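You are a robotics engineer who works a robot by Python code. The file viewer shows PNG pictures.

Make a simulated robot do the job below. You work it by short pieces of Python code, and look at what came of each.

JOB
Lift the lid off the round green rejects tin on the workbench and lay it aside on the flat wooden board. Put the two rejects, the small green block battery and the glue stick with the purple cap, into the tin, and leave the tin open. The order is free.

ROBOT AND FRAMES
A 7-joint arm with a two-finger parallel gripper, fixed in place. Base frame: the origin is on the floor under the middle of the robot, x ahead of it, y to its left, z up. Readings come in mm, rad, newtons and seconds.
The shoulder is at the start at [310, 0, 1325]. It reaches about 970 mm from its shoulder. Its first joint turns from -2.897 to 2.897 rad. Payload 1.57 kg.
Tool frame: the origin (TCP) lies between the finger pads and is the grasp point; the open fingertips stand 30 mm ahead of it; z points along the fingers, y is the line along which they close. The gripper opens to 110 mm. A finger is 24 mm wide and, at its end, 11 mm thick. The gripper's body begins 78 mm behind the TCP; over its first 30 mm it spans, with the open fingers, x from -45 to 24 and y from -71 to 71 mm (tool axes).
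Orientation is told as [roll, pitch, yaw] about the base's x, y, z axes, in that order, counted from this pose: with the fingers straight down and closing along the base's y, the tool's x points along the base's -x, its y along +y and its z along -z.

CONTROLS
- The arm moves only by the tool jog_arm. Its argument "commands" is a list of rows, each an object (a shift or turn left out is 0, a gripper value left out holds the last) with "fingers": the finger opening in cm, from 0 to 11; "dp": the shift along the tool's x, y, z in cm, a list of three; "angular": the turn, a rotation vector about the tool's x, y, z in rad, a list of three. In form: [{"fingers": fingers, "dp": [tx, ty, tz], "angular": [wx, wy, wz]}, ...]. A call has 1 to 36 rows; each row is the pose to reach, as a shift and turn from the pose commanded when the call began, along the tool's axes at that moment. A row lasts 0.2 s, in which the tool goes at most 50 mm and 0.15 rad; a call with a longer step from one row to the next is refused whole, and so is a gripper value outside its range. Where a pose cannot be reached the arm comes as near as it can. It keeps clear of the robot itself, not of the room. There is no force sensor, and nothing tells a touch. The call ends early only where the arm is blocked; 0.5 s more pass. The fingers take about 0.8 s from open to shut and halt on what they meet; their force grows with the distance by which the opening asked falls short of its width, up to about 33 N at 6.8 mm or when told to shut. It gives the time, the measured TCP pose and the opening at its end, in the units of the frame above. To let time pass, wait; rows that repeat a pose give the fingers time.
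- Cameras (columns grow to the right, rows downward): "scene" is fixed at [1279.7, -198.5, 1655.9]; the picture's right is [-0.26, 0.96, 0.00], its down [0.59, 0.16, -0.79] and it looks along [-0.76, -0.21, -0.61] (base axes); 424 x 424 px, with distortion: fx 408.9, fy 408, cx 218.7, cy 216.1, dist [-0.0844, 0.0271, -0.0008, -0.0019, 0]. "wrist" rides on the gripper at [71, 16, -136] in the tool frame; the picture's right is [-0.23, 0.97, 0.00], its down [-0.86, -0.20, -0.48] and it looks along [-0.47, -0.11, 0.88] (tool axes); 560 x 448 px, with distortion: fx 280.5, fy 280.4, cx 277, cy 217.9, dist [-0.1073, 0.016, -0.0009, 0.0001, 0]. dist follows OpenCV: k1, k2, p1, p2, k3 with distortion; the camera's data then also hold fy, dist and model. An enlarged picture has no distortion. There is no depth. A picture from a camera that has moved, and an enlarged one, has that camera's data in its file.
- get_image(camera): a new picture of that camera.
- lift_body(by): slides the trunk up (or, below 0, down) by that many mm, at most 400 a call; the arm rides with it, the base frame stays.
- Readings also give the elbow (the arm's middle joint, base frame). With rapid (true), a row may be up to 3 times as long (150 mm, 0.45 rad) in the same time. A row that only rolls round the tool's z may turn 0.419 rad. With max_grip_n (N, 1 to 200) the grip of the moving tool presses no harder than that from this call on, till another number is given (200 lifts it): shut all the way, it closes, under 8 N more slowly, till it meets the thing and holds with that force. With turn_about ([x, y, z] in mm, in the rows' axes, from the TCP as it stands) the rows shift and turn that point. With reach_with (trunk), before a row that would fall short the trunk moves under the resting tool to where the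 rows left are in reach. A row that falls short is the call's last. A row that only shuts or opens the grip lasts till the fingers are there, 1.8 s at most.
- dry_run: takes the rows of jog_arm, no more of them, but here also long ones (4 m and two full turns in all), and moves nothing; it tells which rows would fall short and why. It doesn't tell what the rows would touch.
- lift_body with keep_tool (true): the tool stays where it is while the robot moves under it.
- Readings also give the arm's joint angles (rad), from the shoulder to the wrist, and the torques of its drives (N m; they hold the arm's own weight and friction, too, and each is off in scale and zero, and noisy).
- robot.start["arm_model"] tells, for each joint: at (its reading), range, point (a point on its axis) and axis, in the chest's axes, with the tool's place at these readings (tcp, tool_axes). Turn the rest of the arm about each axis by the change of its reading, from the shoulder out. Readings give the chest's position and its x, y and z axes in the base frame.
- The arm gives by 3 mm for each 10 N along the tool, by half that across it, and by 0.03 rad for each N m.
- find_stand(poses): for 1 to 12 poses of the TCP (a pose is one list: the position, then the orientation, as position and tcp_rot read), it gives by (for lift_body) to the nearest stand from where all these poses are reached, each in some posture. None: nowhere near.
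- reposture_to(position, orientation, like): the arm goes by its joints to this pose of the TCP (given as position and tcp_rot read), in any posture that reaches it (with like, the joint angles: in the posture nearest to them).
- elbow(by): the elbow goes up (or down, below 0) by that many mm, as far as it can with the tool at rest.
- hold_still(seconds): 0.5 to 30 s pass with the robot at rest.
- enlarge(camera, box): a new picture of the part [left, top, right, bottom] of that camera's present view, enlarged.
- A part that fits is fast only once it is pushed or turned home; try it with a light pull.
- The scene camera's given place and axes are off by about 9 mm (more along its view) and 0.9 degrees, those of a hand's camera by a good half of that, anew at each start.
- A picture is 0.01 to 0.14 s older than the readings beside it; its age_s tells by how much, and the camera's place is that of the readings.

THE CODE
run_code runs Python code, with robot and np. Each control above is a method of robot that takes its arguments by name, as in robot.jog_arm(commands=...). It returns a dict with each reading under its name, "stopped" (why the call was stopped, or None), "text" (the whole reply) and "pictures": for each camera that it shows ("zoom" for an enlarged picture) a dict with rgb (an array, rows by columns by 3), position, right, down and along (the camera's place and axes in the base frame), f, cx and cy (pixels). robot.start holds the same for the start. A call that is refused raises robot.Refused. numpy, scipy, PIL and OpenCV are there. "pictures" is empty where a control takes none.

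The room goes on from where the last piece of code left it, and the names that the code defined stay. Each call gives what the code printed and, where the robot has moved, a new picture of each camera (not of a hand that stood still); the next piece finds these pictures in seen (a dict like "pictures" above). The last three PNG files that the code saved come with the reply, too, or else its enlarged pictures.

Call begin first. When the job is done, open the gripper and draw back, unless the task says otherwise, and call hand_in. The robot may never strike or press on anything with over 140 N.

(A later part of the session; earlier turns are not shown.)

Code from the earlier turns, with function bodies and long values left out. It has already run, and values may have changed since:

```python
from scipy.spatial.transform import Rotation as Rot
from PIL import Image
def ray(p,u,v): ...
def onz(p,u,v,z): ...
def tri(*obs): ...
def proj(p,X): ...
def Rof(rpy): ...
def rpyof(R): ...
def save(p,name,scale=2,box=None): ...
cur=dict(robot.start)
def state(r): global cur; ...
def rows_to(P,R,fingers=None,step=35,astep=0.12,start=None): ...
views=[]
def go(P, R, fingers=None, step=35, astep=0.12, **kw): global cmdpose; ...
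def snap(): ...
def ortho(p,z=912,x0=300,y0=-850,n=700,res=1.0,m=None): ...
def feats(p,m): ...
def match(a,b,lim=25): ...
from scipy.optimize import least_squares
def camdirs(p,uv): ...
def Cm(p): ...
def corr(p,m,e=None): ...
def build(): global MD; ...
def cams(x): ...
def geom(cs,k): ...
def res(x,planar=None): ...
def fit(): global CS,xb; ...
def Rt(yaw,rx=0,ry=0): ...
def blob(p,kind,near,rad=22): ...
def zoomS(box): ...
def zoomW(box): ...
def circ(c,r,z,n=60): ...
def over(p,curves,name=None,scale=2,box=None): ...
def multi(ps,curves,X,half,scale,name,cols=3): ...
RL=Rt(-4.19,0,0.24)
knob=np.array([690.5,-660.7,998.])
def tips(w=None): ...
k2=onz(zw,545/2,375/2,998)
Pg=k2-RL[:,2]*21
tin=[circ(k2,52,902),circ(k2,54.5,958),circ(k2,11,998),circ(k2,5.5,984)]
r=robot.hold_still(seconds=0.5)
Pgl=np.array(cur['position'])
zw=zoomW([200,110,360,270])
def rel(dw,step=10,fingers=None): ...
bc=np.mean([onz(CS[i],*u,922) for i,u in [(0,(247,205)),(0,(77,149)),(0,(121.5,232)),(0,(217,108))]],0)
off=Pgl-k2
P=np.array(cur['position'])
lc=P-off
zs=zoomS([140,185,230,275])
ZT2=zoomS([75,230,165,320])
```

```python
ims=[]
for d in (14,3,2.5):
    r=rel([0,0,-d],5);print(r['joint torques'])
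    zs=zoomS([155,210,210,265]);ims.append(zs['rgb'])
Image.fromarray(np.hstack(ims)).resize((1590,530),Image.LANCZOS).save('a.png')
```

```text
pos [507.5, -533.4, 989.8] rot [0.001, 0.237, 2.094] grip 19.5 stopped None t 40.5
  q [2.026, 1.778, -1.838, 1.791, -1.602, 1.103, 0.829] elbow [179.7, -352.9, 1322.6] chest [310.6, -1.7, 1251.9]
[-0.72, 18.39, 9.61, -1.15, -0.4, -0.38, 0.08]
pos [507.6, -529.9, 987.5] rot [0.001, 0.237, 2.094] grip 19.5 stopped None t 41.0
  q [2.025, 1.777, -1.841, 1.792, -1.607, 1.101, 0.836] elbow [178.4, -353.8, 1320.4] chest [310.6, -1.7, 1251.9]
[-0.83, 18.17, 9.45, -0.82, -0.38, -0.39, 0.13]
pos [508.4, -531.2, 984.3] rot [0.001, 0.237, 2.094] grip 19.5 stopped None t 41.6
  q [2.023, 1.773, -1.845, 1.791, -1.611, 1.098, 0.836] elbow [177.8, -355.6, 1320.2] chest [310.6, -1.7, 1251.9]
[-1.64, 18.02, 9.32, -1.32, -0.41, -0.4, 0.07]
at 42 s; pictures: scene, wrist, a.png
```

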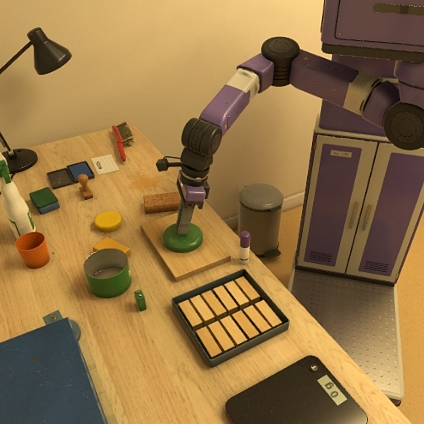

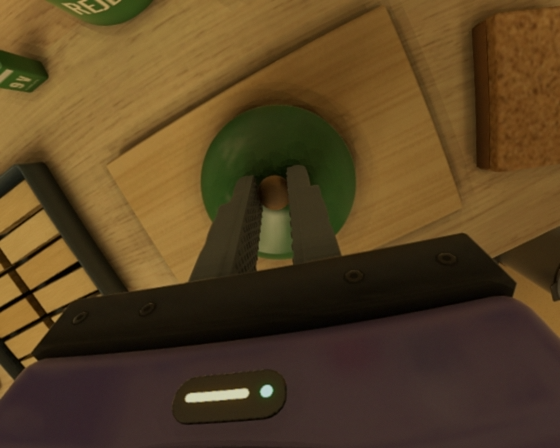

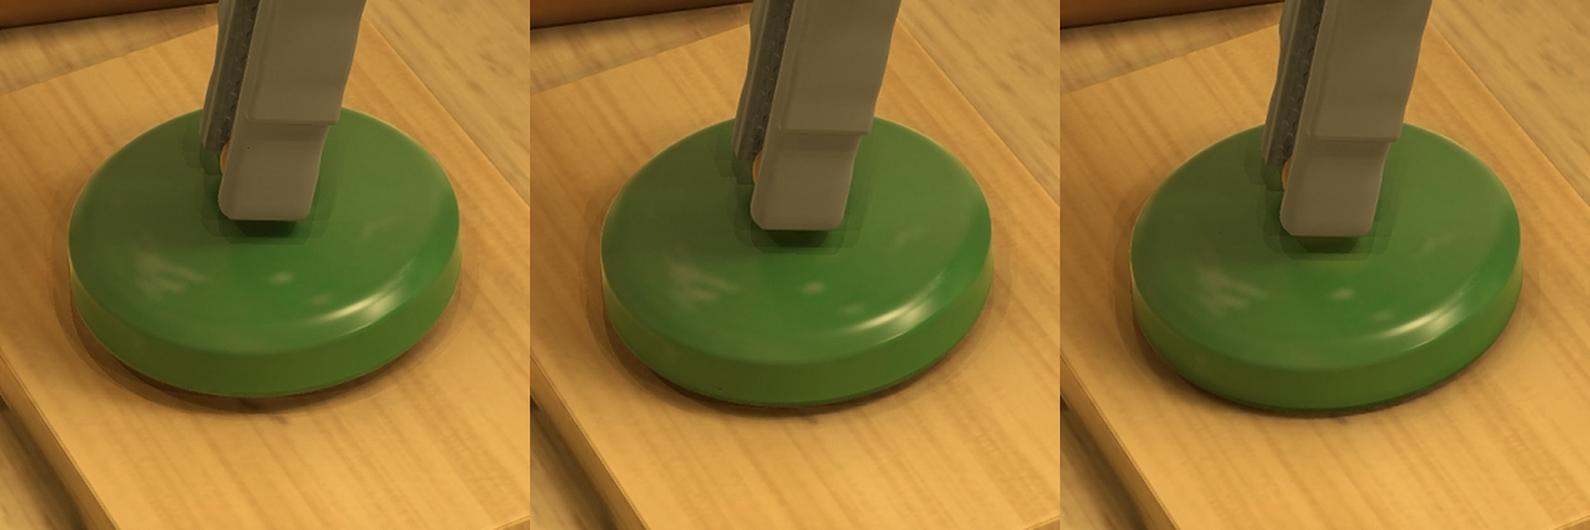

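```python
r=rel([0,0,-1.5],5);print(r['joint torques'])
ims=[zoomS([155,210,210,265])['rgb']]
r=robot.jog_arm(commands=[{'fingers':f} for f in (2.3,2.7,3.2,4,4,4)]);state(r)
ims.append(zoomS([155,210,210,265])['rgb'])
rel([0,0,100],15)
ims.append(zoomS([155,210,210,265])['rgb'])
Image.fromarray(np.hstack(ims)).resize((1590,530),Image.LANCZOS).save('a.png')
```

```text
pos [508.1, -532.0, 983.0] rot [0.001, 0.237, 2.094] grip 19.5 stopped None t 42.1
  q [2.023, 1.77, -1.847, 1.789, -1.614, 1.096, 0.836] elbow [177.8, -353.9, 1320.0] chest [310.6, -1.6, 1251.9]
[-0.86, 17.68, 9.83, -0.9, -0.31, -0.38, 0.05]
pos [507.7, -530.6, 982.0] rot [0.003, 0.244, 2.097] grip 39.2 stopped None t 43.6
  q [2.026, 1.77, -1.848, 1.798, -1.623, 1.091, 0.841] elbow [177.8, -355.2, 1321.1] chest [310.6, -1.6, 1251.9]
pos [507.8, -530.1, 1083.5] rot [0.003, 0.244, 2.097] grip 39.2 stopped None t 45.4
  q [2.058, 1.904, -1.702, 1.782, -1.44, 1.201, 0.766] elbow [173.5, -336.0, 1372.8] chest [310.6, -1.6, 1251.9]
at 45 s; pictures: scene, wrist, a.png
```

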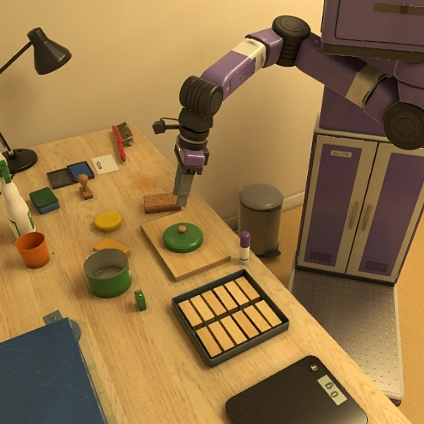

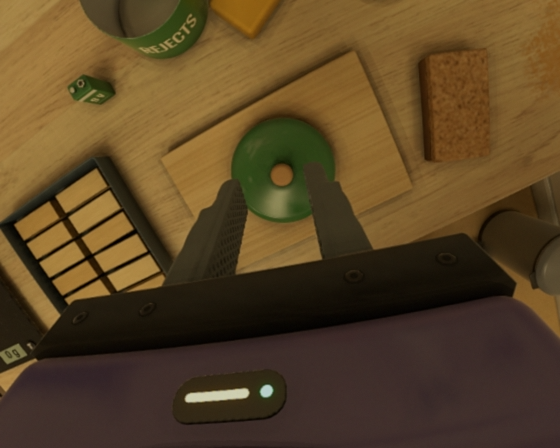

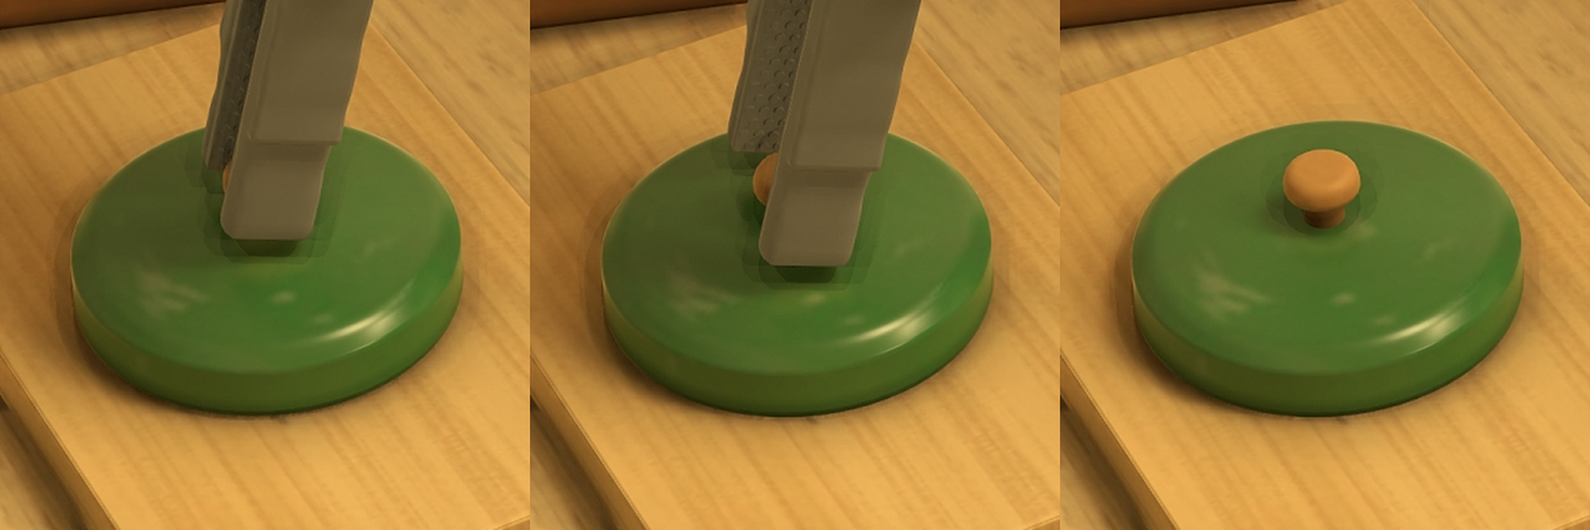

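```python
RB=Rt(-4.19,0,0.26)
go([690,-660,1090],RB,fingers=5)
p=snap();pc=corr(p,xb[:6]);over(pc,[circ((691,-665),51.5,972),circ((691,-665),50,904)],'a.png',4,box=[180,80,380,270])
bat=np.array([740.1,-558.7])
RBg=Rt(-3.94,0,0.26)
go([bat[0]-3,bat[1]+3,1090],RBg)
go([bat[0]-3,bat[1]+3,1010],RBg,step=20)
def boxc(c,ang,L,W,z):
    a=np.array([np.cos(ang),np.sin(ang)]);b=np.array([-a[1],a[0]])
    return np.array([[*(np.array(c[:2])+a*L/2*i+b*W/2*j),z] for i,j in[(1,1),(1,-1),(-1,-1),(-1,1),(1,1)]])
zw=zoomW([200,100,360,260]);over(zw,[boxc(bat,0.773,26.5,17,947),boxc(bat,0.773,26.5,17,902)]+tips(),'b.png',2)
```

```text
pos [688.7, -662.6, 1088.7] rot [-0.006, 0.257, 2.084] grip 49.4 stopped None t 48.2
  q [1.374, 1.744, -1.761, 0.688, -1.4, 1.342, 0.365] elbow [417.3, -363.5, 1312.0] chest [310.9, -1.8, 1251.8]
view 10
pos [736.6, -558.7, 1087.9] rot [0.005, 0.26, 2.345] grip 49.4 stopped None t 50.1
  q [1.468, 1.801, -1.74, 1.166, -1.417, 1.281, 0.489] elbow [386.5, -367.2, 1334.4] chest [310.9, -1.7, 1251.8]
pos [739.3, -553.9, 1012.8] rot [-0.003, 0.262, 2.342] grip 49.4 stopped None t 52.0
  q [1.471, 1.707, -1.803, 1.204, -1.489, 1.176, 0.534] elbow [383.7, -375.2, 1296.3] chest [311.0, -1.7, 1251.8]
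at 52 s; pictures: scene, wrist, a.png, b.png
```

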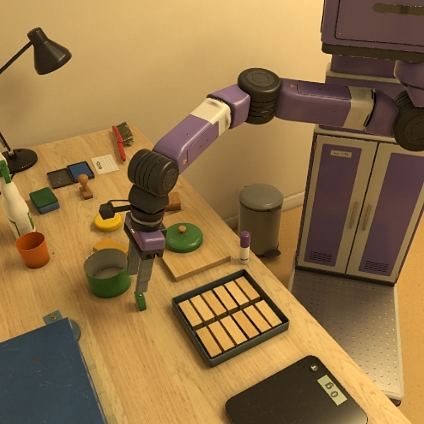

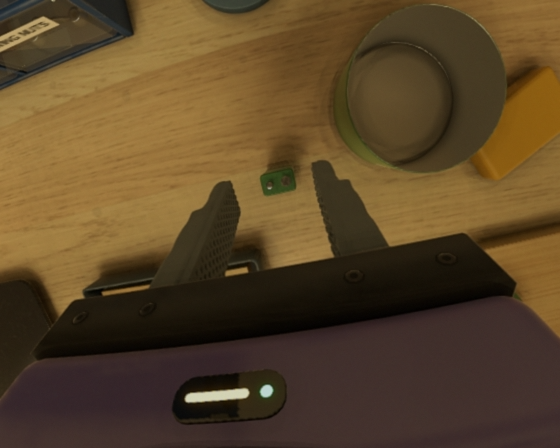

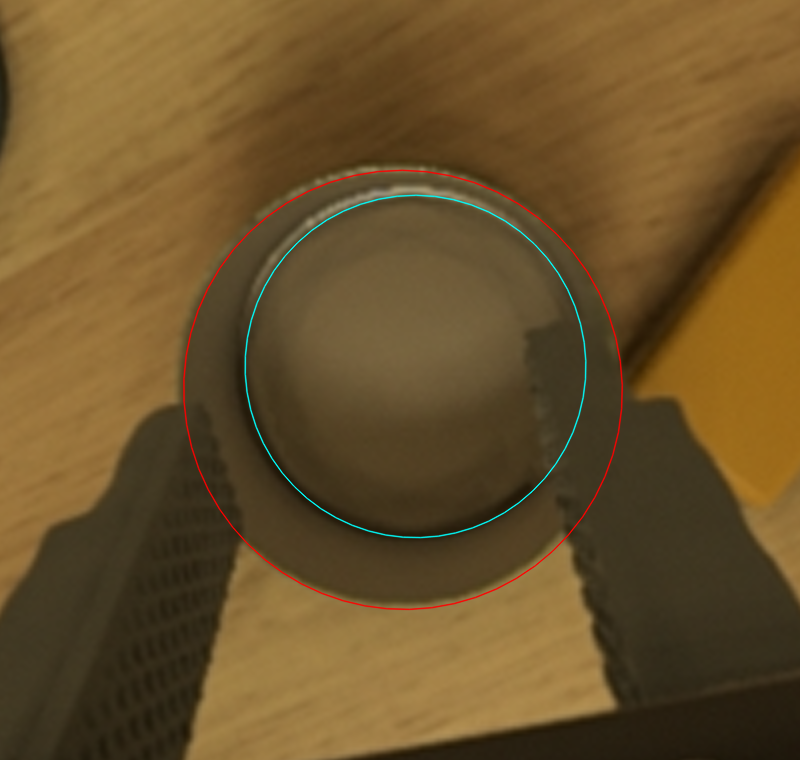

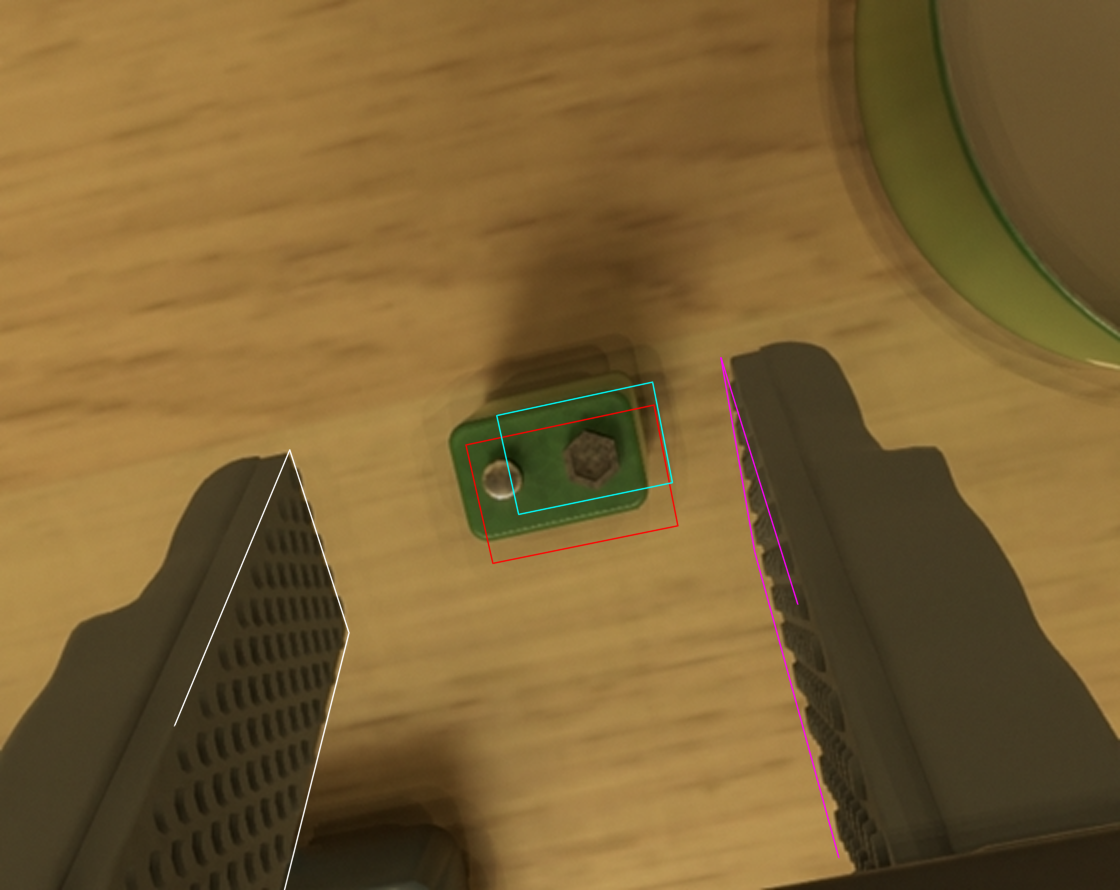

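```python
tp=np.mean([p['R'].T@(p['position']-p['tcp']) for p in views],0)
tC=Rot.from_matrix([p['R'].T@Cm(p) for p in views]).mean().as_matrix()
print(tp,tC.T)
def attach(p,raw=True):
    # camera data rebuilt from the current TCP reading, so that tool-relative results carry no reading noise
    q=dict(p);R=Rof(cur['tcp_rot']);q['position']=np.array(cur['position'])+R@tp
    q['right'],q['down'],q['along']=(R@tC).T
    return corr(q,xb[:6])
def zoomW(box): return attach(robot.enlarge(camera='wrist',box=box)['pictures']['zoom'])
zw=zoomW([200,100,360,260])
b=onz(zw,548/2,465/2,947);print(b)
cs=[onz(zw,u/2,v/2,947) for u,v in[(446,428),(628,390),(652,503),(473,543)]];print(cs)
e=(cs[0]+cs[3]-cs[1]-cs[2])/2;print(np.linalg.norm(e),np.arctan2(e[1],e[0]))
R=Rof(cur['tcp_rot'])
Pb=np.array([b[0],b[1],932.])-R[:,2]*14
print(Pb, Pb+R[:,2]*30)
d=Pb-np.array(cur['position'])
rel([d[0],d[1],-15],10)
rel([0,0,d[2]+15+20],10)
zw=zoomW([200,100,360,260]);over(zw,[boxc(b,0.773,26.5,17,947),boxc(b,0.773,26.5,17,902)]+tips(),'b.png',2)
zs=zoomS([105,255,185,335]);over(zs,tips(),'a.png',2)
```

```text
[  71.541   16.536 -136.014] [[-0.228  0.974 -0.   ]
 [-0.855 -0.2   -0.478]
 [-0.466 -0.109  0.878]]
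[ 744.37  -558.066  947.   ]
[array([ 759.126, -554.79 ,  947.   ]), array([ 740.539, -572.714,  947.   ]), array([ 729.254, -561.384,  947.   ]), array([ 747.496, -542.974,  947.   ])]
25.868118442409973 0.7786446164598805
[ 741.812 -555.495  945.522] [ 747.293 -561.004  916.546]
pos [740.2, -554.0, 996.4] rot [-0.003, 0.26, 2.342] grip 49.4 stopped None t 52.8
  q [1.464, 1.684, -1.815, 1.194, -1.503, 1.157, 0.534] elbow [385.6, -374.0, 1286.2] chest [310.9, -1.8, 1251.8]
pos [738.9, -553.9, 963.9] rot [-0.003, 0.26, 2.342] grip 49.4 stopped None t 53.9
  q [1.456, 1.642, -1.843, 1.182, -1.532, 1.119, 0.541] elbow [391.5, -377.3, 1268.2] chest [310.9, -1.8, 1251.8]
at 54 s; pictures: scene, wrist, b.png, a.png
```

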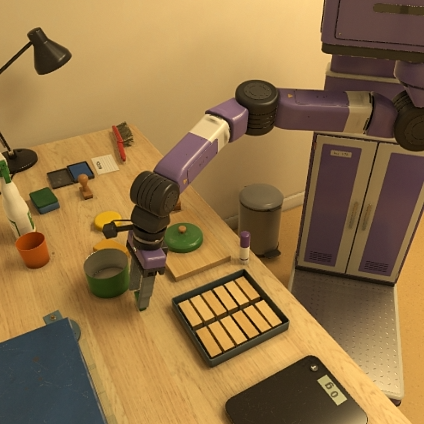

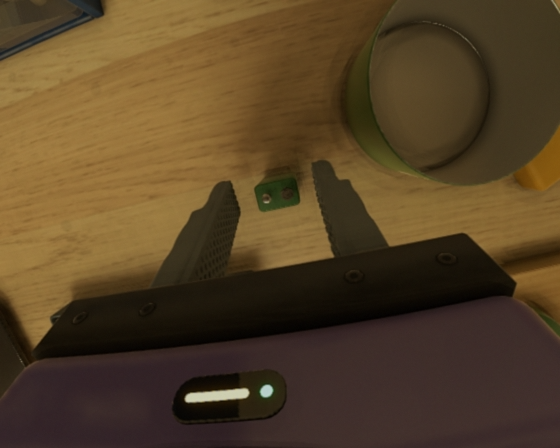

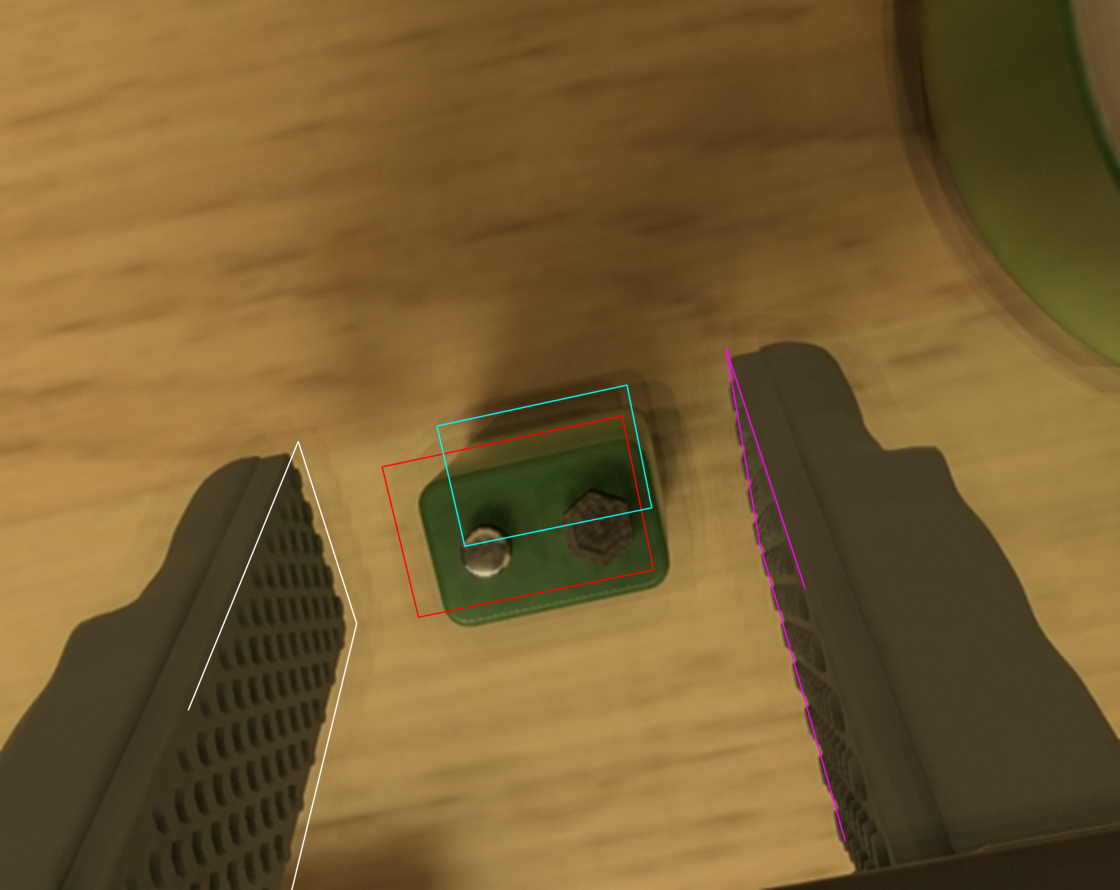

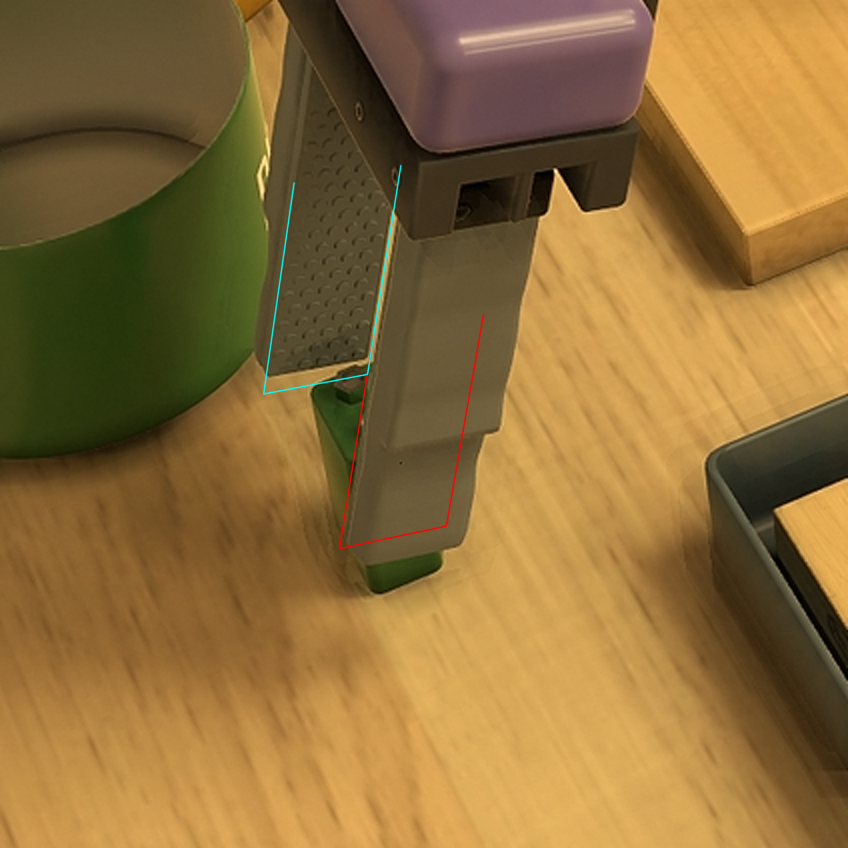

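```python
b=onz(zw,543/2,531/2,947);R=Rof(cur['tcp_rot'])
Pb=np.array([b[0],b[1],934.])-R[:,2]*14
d=Pb-np.array(cur['position']);print(b,d,R.T@d)
rel(d,6)
r=robot.jog_arm(commands=[{'fingers':f} for f in (4.2,3.6,3.1,3.1)]);state(r)
zw=zoomW([200,100,360,260]);save(zw,'a.png',1.5)
r=robot.jog_arm(commands=[{'fingers':0}],max_grip_n=18);state(r)
r=robot.hold_still(seconds=0.5);state(r)
Pbg=np.array(cur['position']);Rbg=Rof(cur['tcp_rot'])
zwb=zoomW([200,100,360,260]);save(zwb,'b.png',1.5)
rel([0,0,20],7)
zs=zoomS([105,255,185,335]);save(zs,'c.png',2)
```

```text
[ 741.229 -558.328  947.   ] [ -0.209  -1.876 -16.371] [-3.049  1.506 16.124]
pos [740.0, -557.5, 947.6] rot [-0.005, 0.262, 2.342] grip 49.4 stopped None t 55.0
  q [1.45, 1.618, -1.855, 1.166, -1.546, 1.098, 0.536] elbow [394.0, -374.3, 1260.4] chest [310.9, -1.7, 1251.8]
pos [741.3, -557.2, 947.6] rot [-0.004, 0.258, 2.344] grip 30.7 stopped None t 56.2
  q [1.447, 1.616, -1.855, 1.159, -1.543, 1.101, 0.532] elbow [395.4, -374.9, 1260.8] chest [310.9, -1.7, 1251.8]
pos [741.4, -557.6, 948.0] rot [-0.001, 0.264, 2.342] grip 25.6 stopped None t 57.1
  q [1.449, 1.618, -1.857, 1.166, -1.548, 1.098, 0.538] elbow [393.0, -374.7, 1262.2] chest [310.9, -1.7, 1251.8]
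pos [741.2, -557.7, 948.0] rot [-0.001, 0.262, 2.342] grip 25.6 stopped None t 57.6
  q [1.449, 1.618, -1.857, 1.164, -1.548, 1.098, 0.538] elbow [393.0, -374.7, 1262.2] chest [310.9, -1.7, 1251.8]
pos [740.6, -556.9, 968.2] rot [-0.001, 0.262, 2.342] grip 25.6 stopped None t 58.6
  q [1.454, 1.646, -1.841, 1.175, -1.527, 1.122, 0.534] elbow [387.9, -373.0, 1271.3] chest [310.9, -1.7, 1251.8]
at 59 s; pictures: scene, wrist, a.png, b.png, c.png
```

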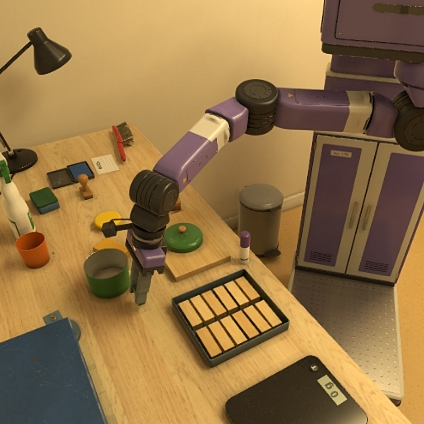

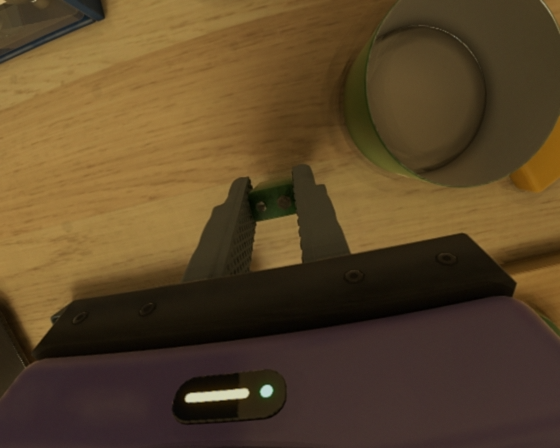

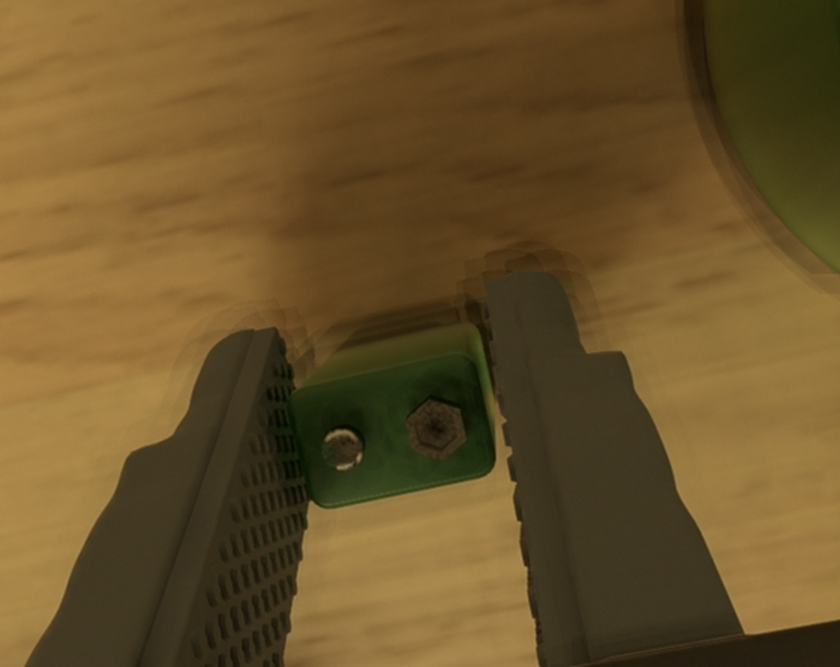

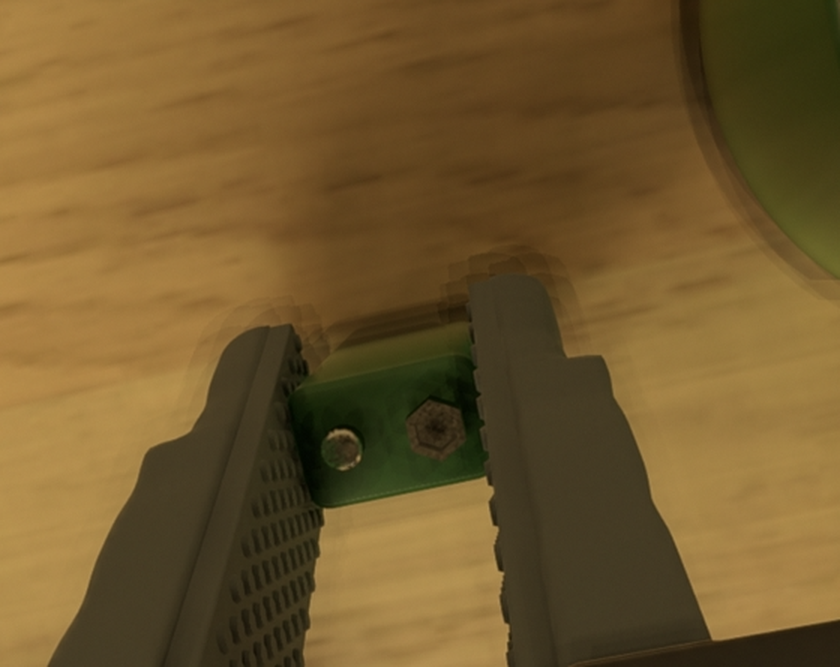

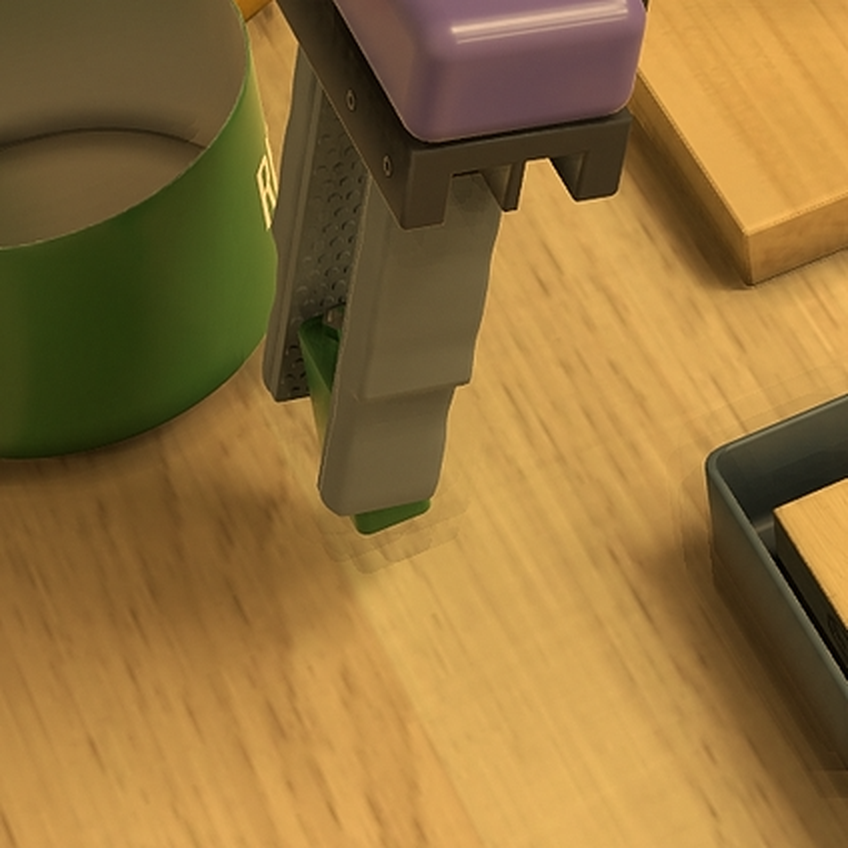

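```python
rel([0,0,90],15)
rad=np.array([np.cos(-4.19+np.pi),np.sin(-4.19+np.pi)]);print(rad)
tc=np.array([691,-666.])
T=tc+rad*(17-3.6)
go([T[0],T[1],1050],RB,step=15,astep=0.05)
zw=zoomW([170,70,390,270]);over(zw,[circ(tc,51.5,972),circ(tc,50,904)]+tips(),'a.png',2)
print(robot.dry_run(commands=rows_to([T[0],T[1],945],RB))['text'])
```

```text
pos [739.7, -557.5, 1059.0] rot [-0.001, 0.262, 2.342] grip 25.6 stopped None t 60.5
  q [1.466, 1.766, -1.766, 1.178, -1.44, 1.237, 0.506] elbow [383.7, -369.4, 1321.1] chest [310.9, -1.7, 1251.8]
[ 0.499 -0.867]
pos [697.4, -676.8, 1048.9] rot [0.0, 0.262, 2.098] grip 25.6 stopped None t 62.8
  q [1.285, 1.667, -1.777, 0.508, -1.41, 1.3, 0.264] elbow [453.0, -355.5, 1280.8] chest [311.0, -1.9, 1251.8]
every row is in reach
at 63 s; pictures: scene, wrist, a.png
```

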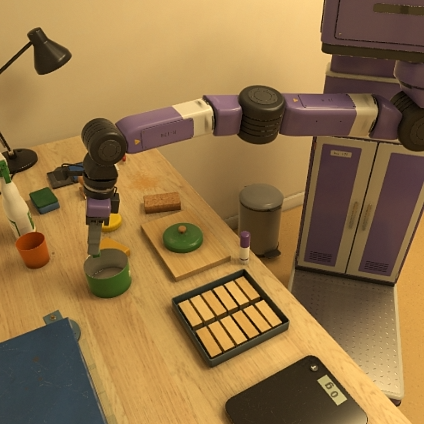

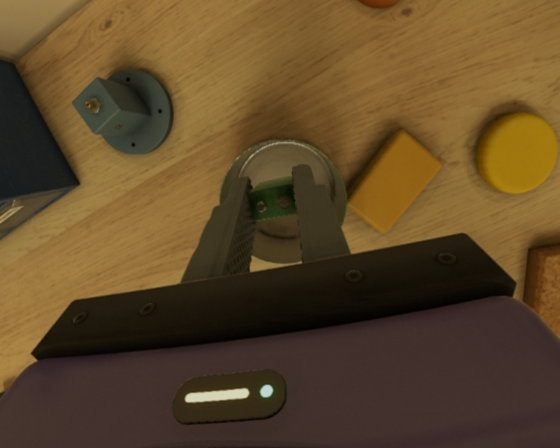

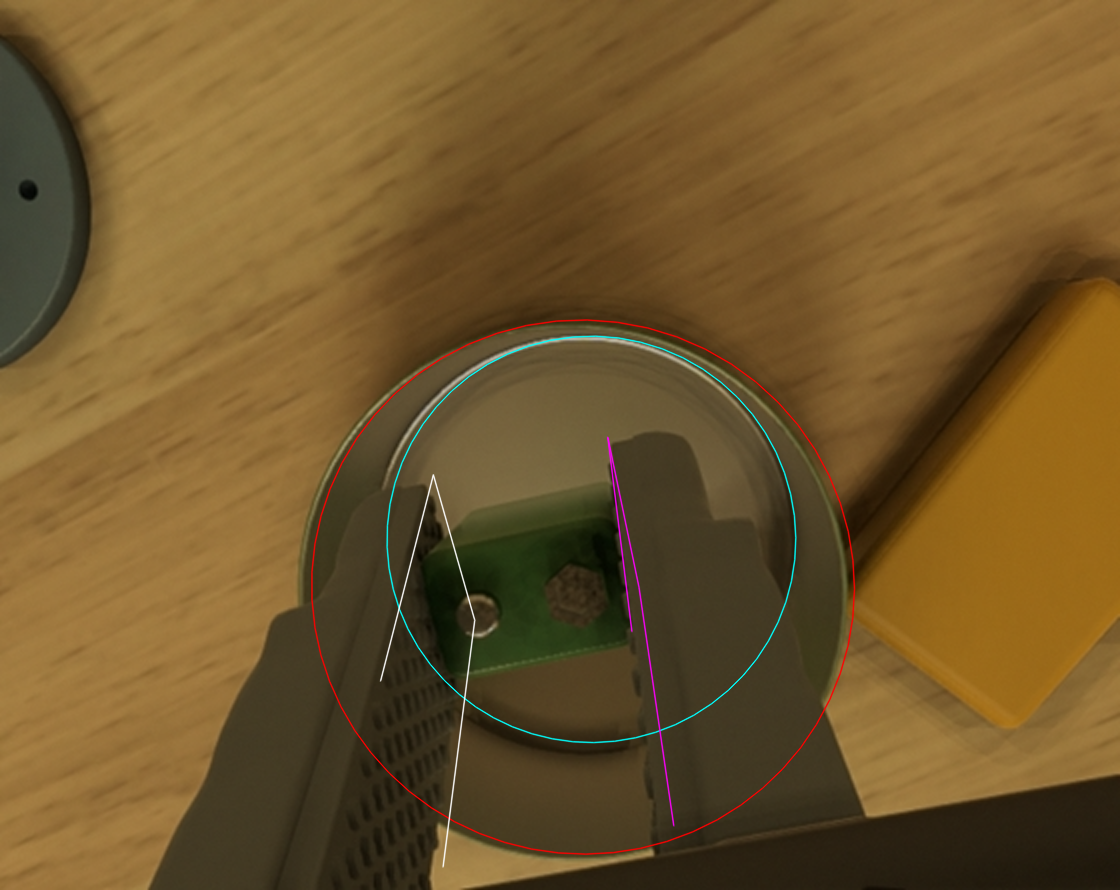

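```python
R=Rof(cur['tcp_rot'])
rel(-1.0*R[:,1]+[0,0,-50],12)
zw=zoomW([170,70,390,270]);over(zw,[circ(tc,51.5,972),circ(tc,50,904)]+tips(),'a.png',1.6)
r=rel([0,0,956-cur['position'][2]],8);print(r['joint torques'])
zw=zoomW([170,70,390,270]);over(zw,[circ(tc,51.5,972),circ(tc,50,904)]+tips(),'b.png',1.6)
zs=zoomS([65,215,155,305]);save(zs,'c.png',2)
```

```text
pos [699.5, -676.5, 999.1] rot [-0.006, 0.255, 2.098] grip 25.6 stopped None t 64.5
  q [1.26, 1.593, -1.787, 0.457, -1.421, 1.246, 0.241] elbow [461.1, -350.0, 1253.0] chest [311.1, -1.8, 1251.8]
pos [700.9, -677.5, 954.8] rot [-0.004, 0.255, 2.098] grip 25.6 stopped None t 66.1
  q [1.218, 1.524, -1.791, 0.365, -1.428, 1.197, 0.195] elbow [474.7, -346.6, 1227.1] chest [311.0, -1.8, 1251.8]
[-1.61, 25.41, 3.55, -1.51, -0.27, -0.46, 0.03]
at 66 s; pictures: scene, wrist, a.png, b.png, c.png
```

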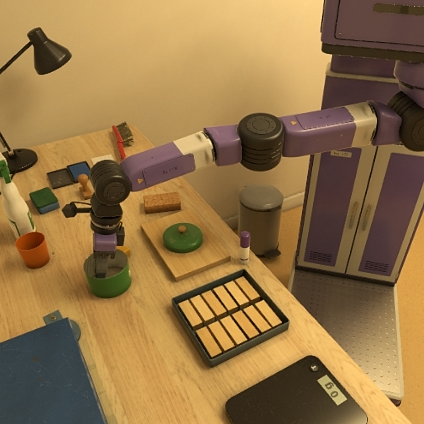

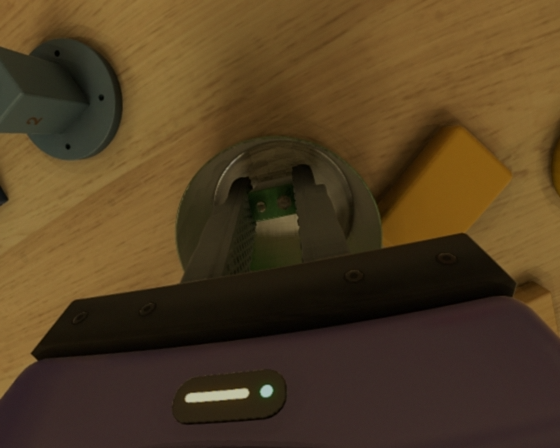

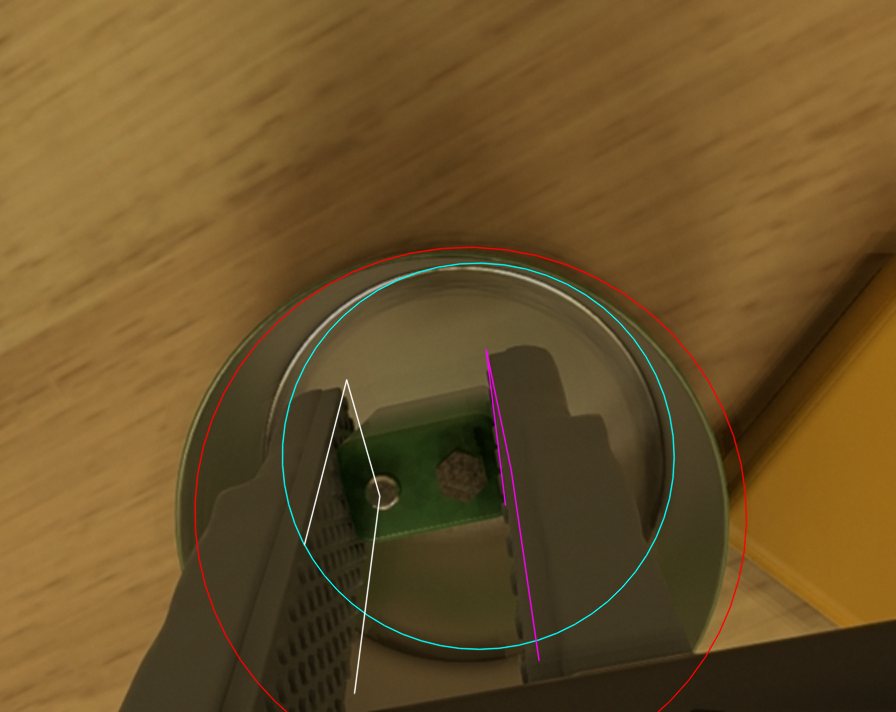

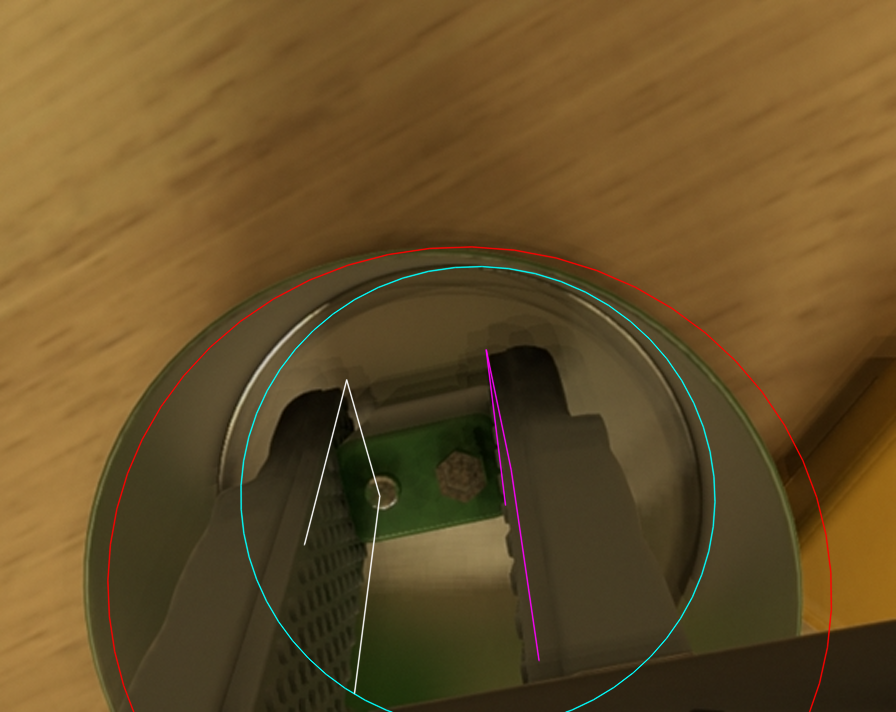

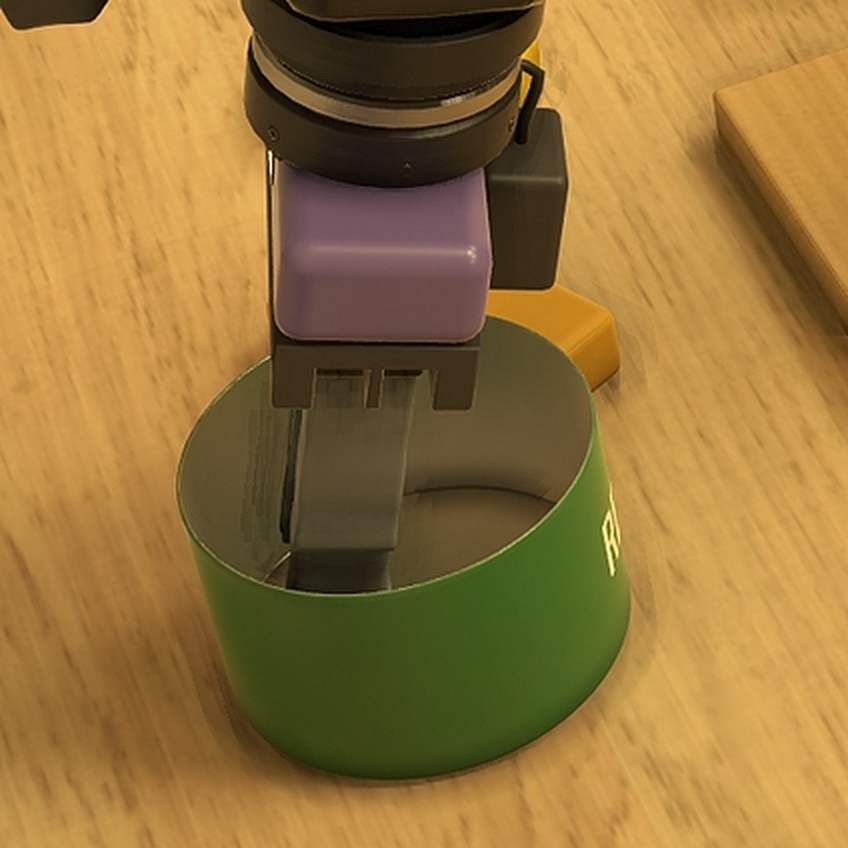

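```python
ims=[zoomW([235,150,325,240])['rgb']]
for d in (2.5,2,1.5):
    r=rel([0,0,-d],5);print(r['joint torques'])
    ims.append(zoomW([235,150,325,240])['rgb'])
Image.fromarray(np.vstack([np.hstack(ims[:2]),np.hstack(ims[2:])])).save('a.png')
```

```text
pos [699.0, -678.2, 953.0] rot [-0.004, 0.255, 2.098] grip 25.6 stopped None t 66.6
  q [1.213, 1.52, -1.789, 0.353, -1.426, 1.196, 0.188] elbow [478.6, -343.8, 1225.9] chest [311.0, -1.8, 1251.8]
[-1.53, 25.93, 3.55, -0.9, -0.24, -0.49, 0.14]
pos [698.3, -677.0, 952.0] rot [-0.004, 0.257, 2.098] grip 25.6 stopped None t 67.4
  q [1.225, 1.52, -1.794, 0.38, -1.431, 1.19, 0.204] elbow [471.2, -346.6, 1226.4] chest [310.9, -1.8, 1251.9]
[-1.38, 25.07, 3.49, -0.76, -0.15, -0.36, 0.16]
pos [698.6, -677.1, 952.0] rot [-0.004, 0.257, 2.098] grip 25.6 stopped None t 67.7
  q [1.22, 1.518, -1.792, 0.367, -1.429, 1.192, 0.197] elbow [475.3, -346.6, 1224.5] chest [310.9, -1.7, 1251.9]
[-2.07, 22.18, 3.34, -0.68, -0.05, -0.41, 0.04]
at 68 s; pictures: scene, wrist, a.png
```

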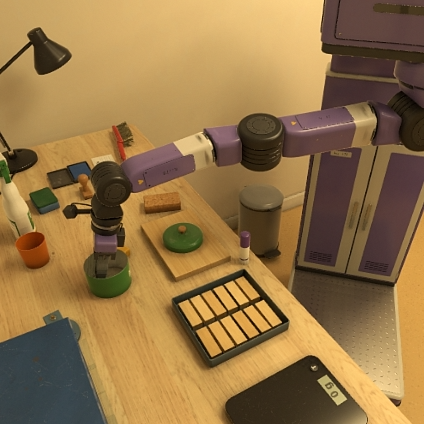

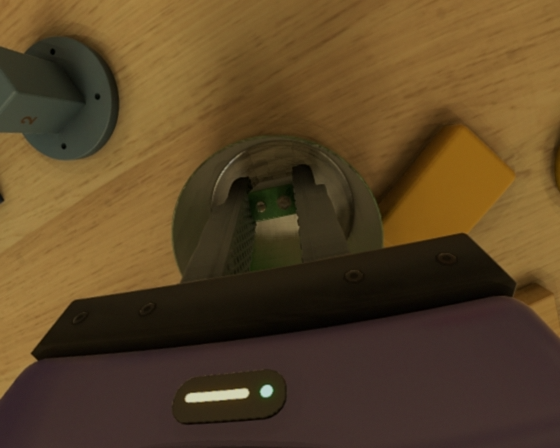

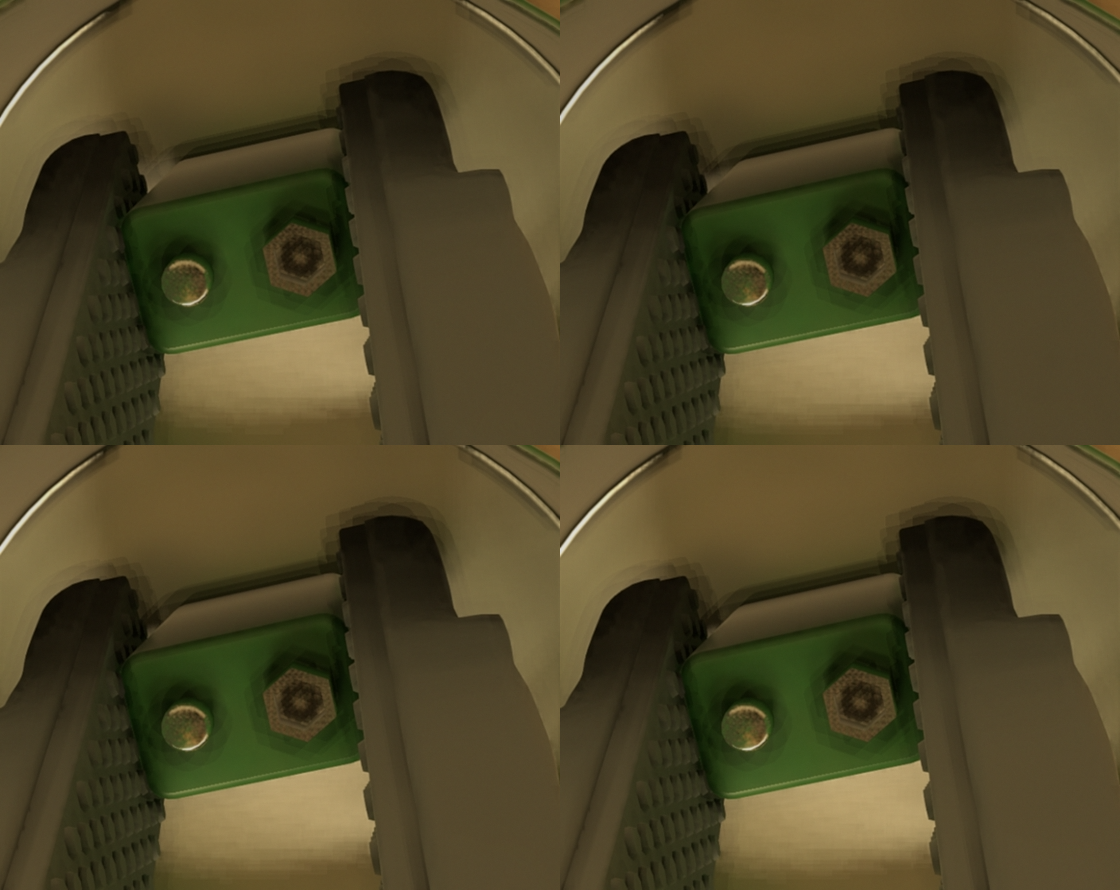

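```python
rel([0,0,0.7],5)
r=robot.jog_arm(commands=[{'fingers':f} for f in (2.9,3.2,3.5,3.5,3.5)]);state(r)
save(zoomW([170,70,390,270]),'a.png',1.4)
rel([0,0,35],7)
rel([-5,9,95],15)
zw=zoomW([170,70,390,270]);save(zw,'b.png',1.6)
```

```text
pos [699.4, -677.6, 952.1] rot [-0.004, 0.257, 2.098] grip 25.6 stopped None t 68.2
  q [1.215, 1.518, -1.791, 0.358, -1.428, 1.194, 0.192] elbow [478.4, -345.1, 1223.8] chest [310.9, -1.7, 1251.8]
pos [700.1, -676.4, 949.9] rot [-0.002, 0.257, 2.099] grip 35.5 stopped None t 69.5
  q [1.234, 1.522, -1.798, 0.403, -1.435, 1.185, 0.218] elbow [470.7, -348.1, 1222.5] chest [311.0, -1.8, 1251.8]
pos [699.8, -676.3, 987.0] rot [0.0, 0.257, 2.099] grip 35.5 stopped None t 70.9
  q [1.264, 1.578, -1.792, 0.464, -1.431, 1.227, 0.248] elbow [462.7, -353.7, 1245.2] chest [311.0, -1.8, 1251.8]
pos [692.6, -667.7, 1079.9] rot [-0.002, 0.257, 2.097] grip 35.5 stopped None t 72.7
  q [1.33, 1.721, -1.765, 0.6, -1.403, 1.339, 0.311] elbow [436.5, -356.8, 1302.0] chest [311.0, -1.8, 1251.8]
at 73 s; pictures: scene, wrist, a.png, b.png
```

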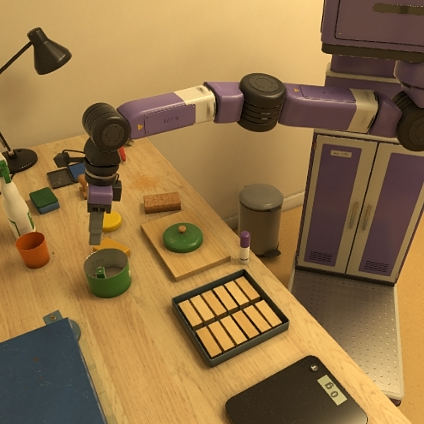

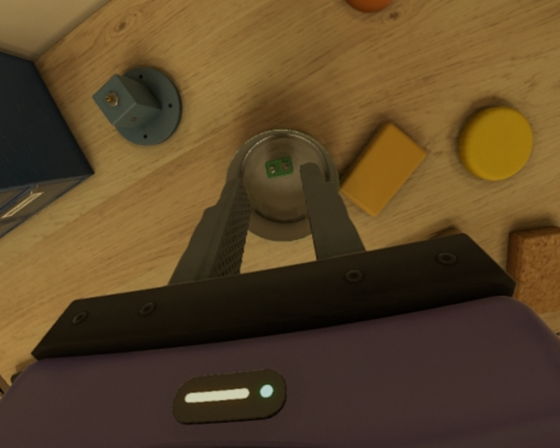

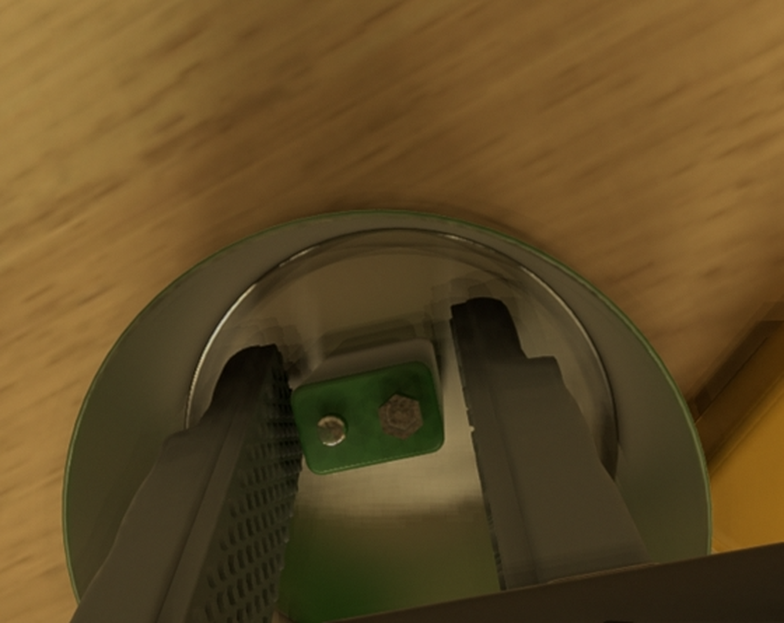

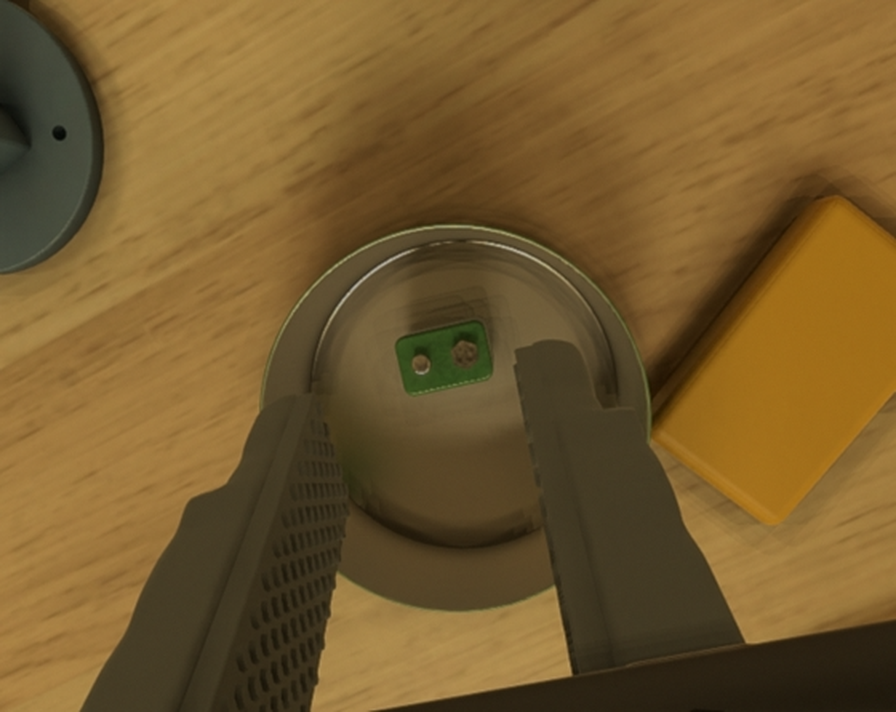

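```python
bt=onz(zw,445/1.6,357/1.6,950);
rim=np.array([onz(zw,u/1.6,v/1.6,972)[:2] for u,v in[(455,225),(262,400),(650,420),(460,610),(340,570),(320,278),(595,282)]])
s=least_squares(lambda x:np.linalg.norm(rim-x[:2],axis=1)-x[2],[690,-665,50]);print(s.x,s.fun)
tc=s.x[:2];print(bt,(bt[:2]-tc)@rad,(bt[:2]-tc)@np.array([-rad[1],rad[0]]))
RG=Rt(-4.19,0,0.2)
gl=np.array([529.3,-361.5])
go([gl[0],gl[1],1100],RG,fingers=6,step=25)
go([gl[0],gl[1],1050],RG,fingers=6,step=15)
zw=zoomW([200,100,360,260]);over(zw,[circ(gl,12.3,902),circ(gl,12.5,993)]+tips(),'a.png',2)
zs=zoomS([200,190,290,280]);over(zs,tips(),'b.png',2)
```

```text
[ 692.154 -663.342   51.662] [-0.36   0.251  0.085  0.027 -0.233  0.101  0.129]
[ 700.633 -678.092  950.   ] 17.01326734768969 -0.011531511038212613
pos [531.2, -360.7, 1100.9] rot [0.002, 0.199, 2.091] grip 60.3 stopped None t 76.4
  q [2.073, 1.881, -1.48, 2.238, -1.463, 1.382, 1.237] elbow [168.0, -336.1, 1370.8] chest [310.6, 0.0, 1249.1]
pos [530.1, -362.7, 1048.6] rot [0.002, 0.199, 2.091] grip 60.3 stopped None t 77.6
  q [2.056, 1.817, -1.597, 2.265, -1.592, 1.335, 1.278] elbow [171.4, -345.1, 1340.3] chest [310.6, 0.0, 1249.1]
at 78 s; pictures: scene, wrist, a.png, b.png
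```

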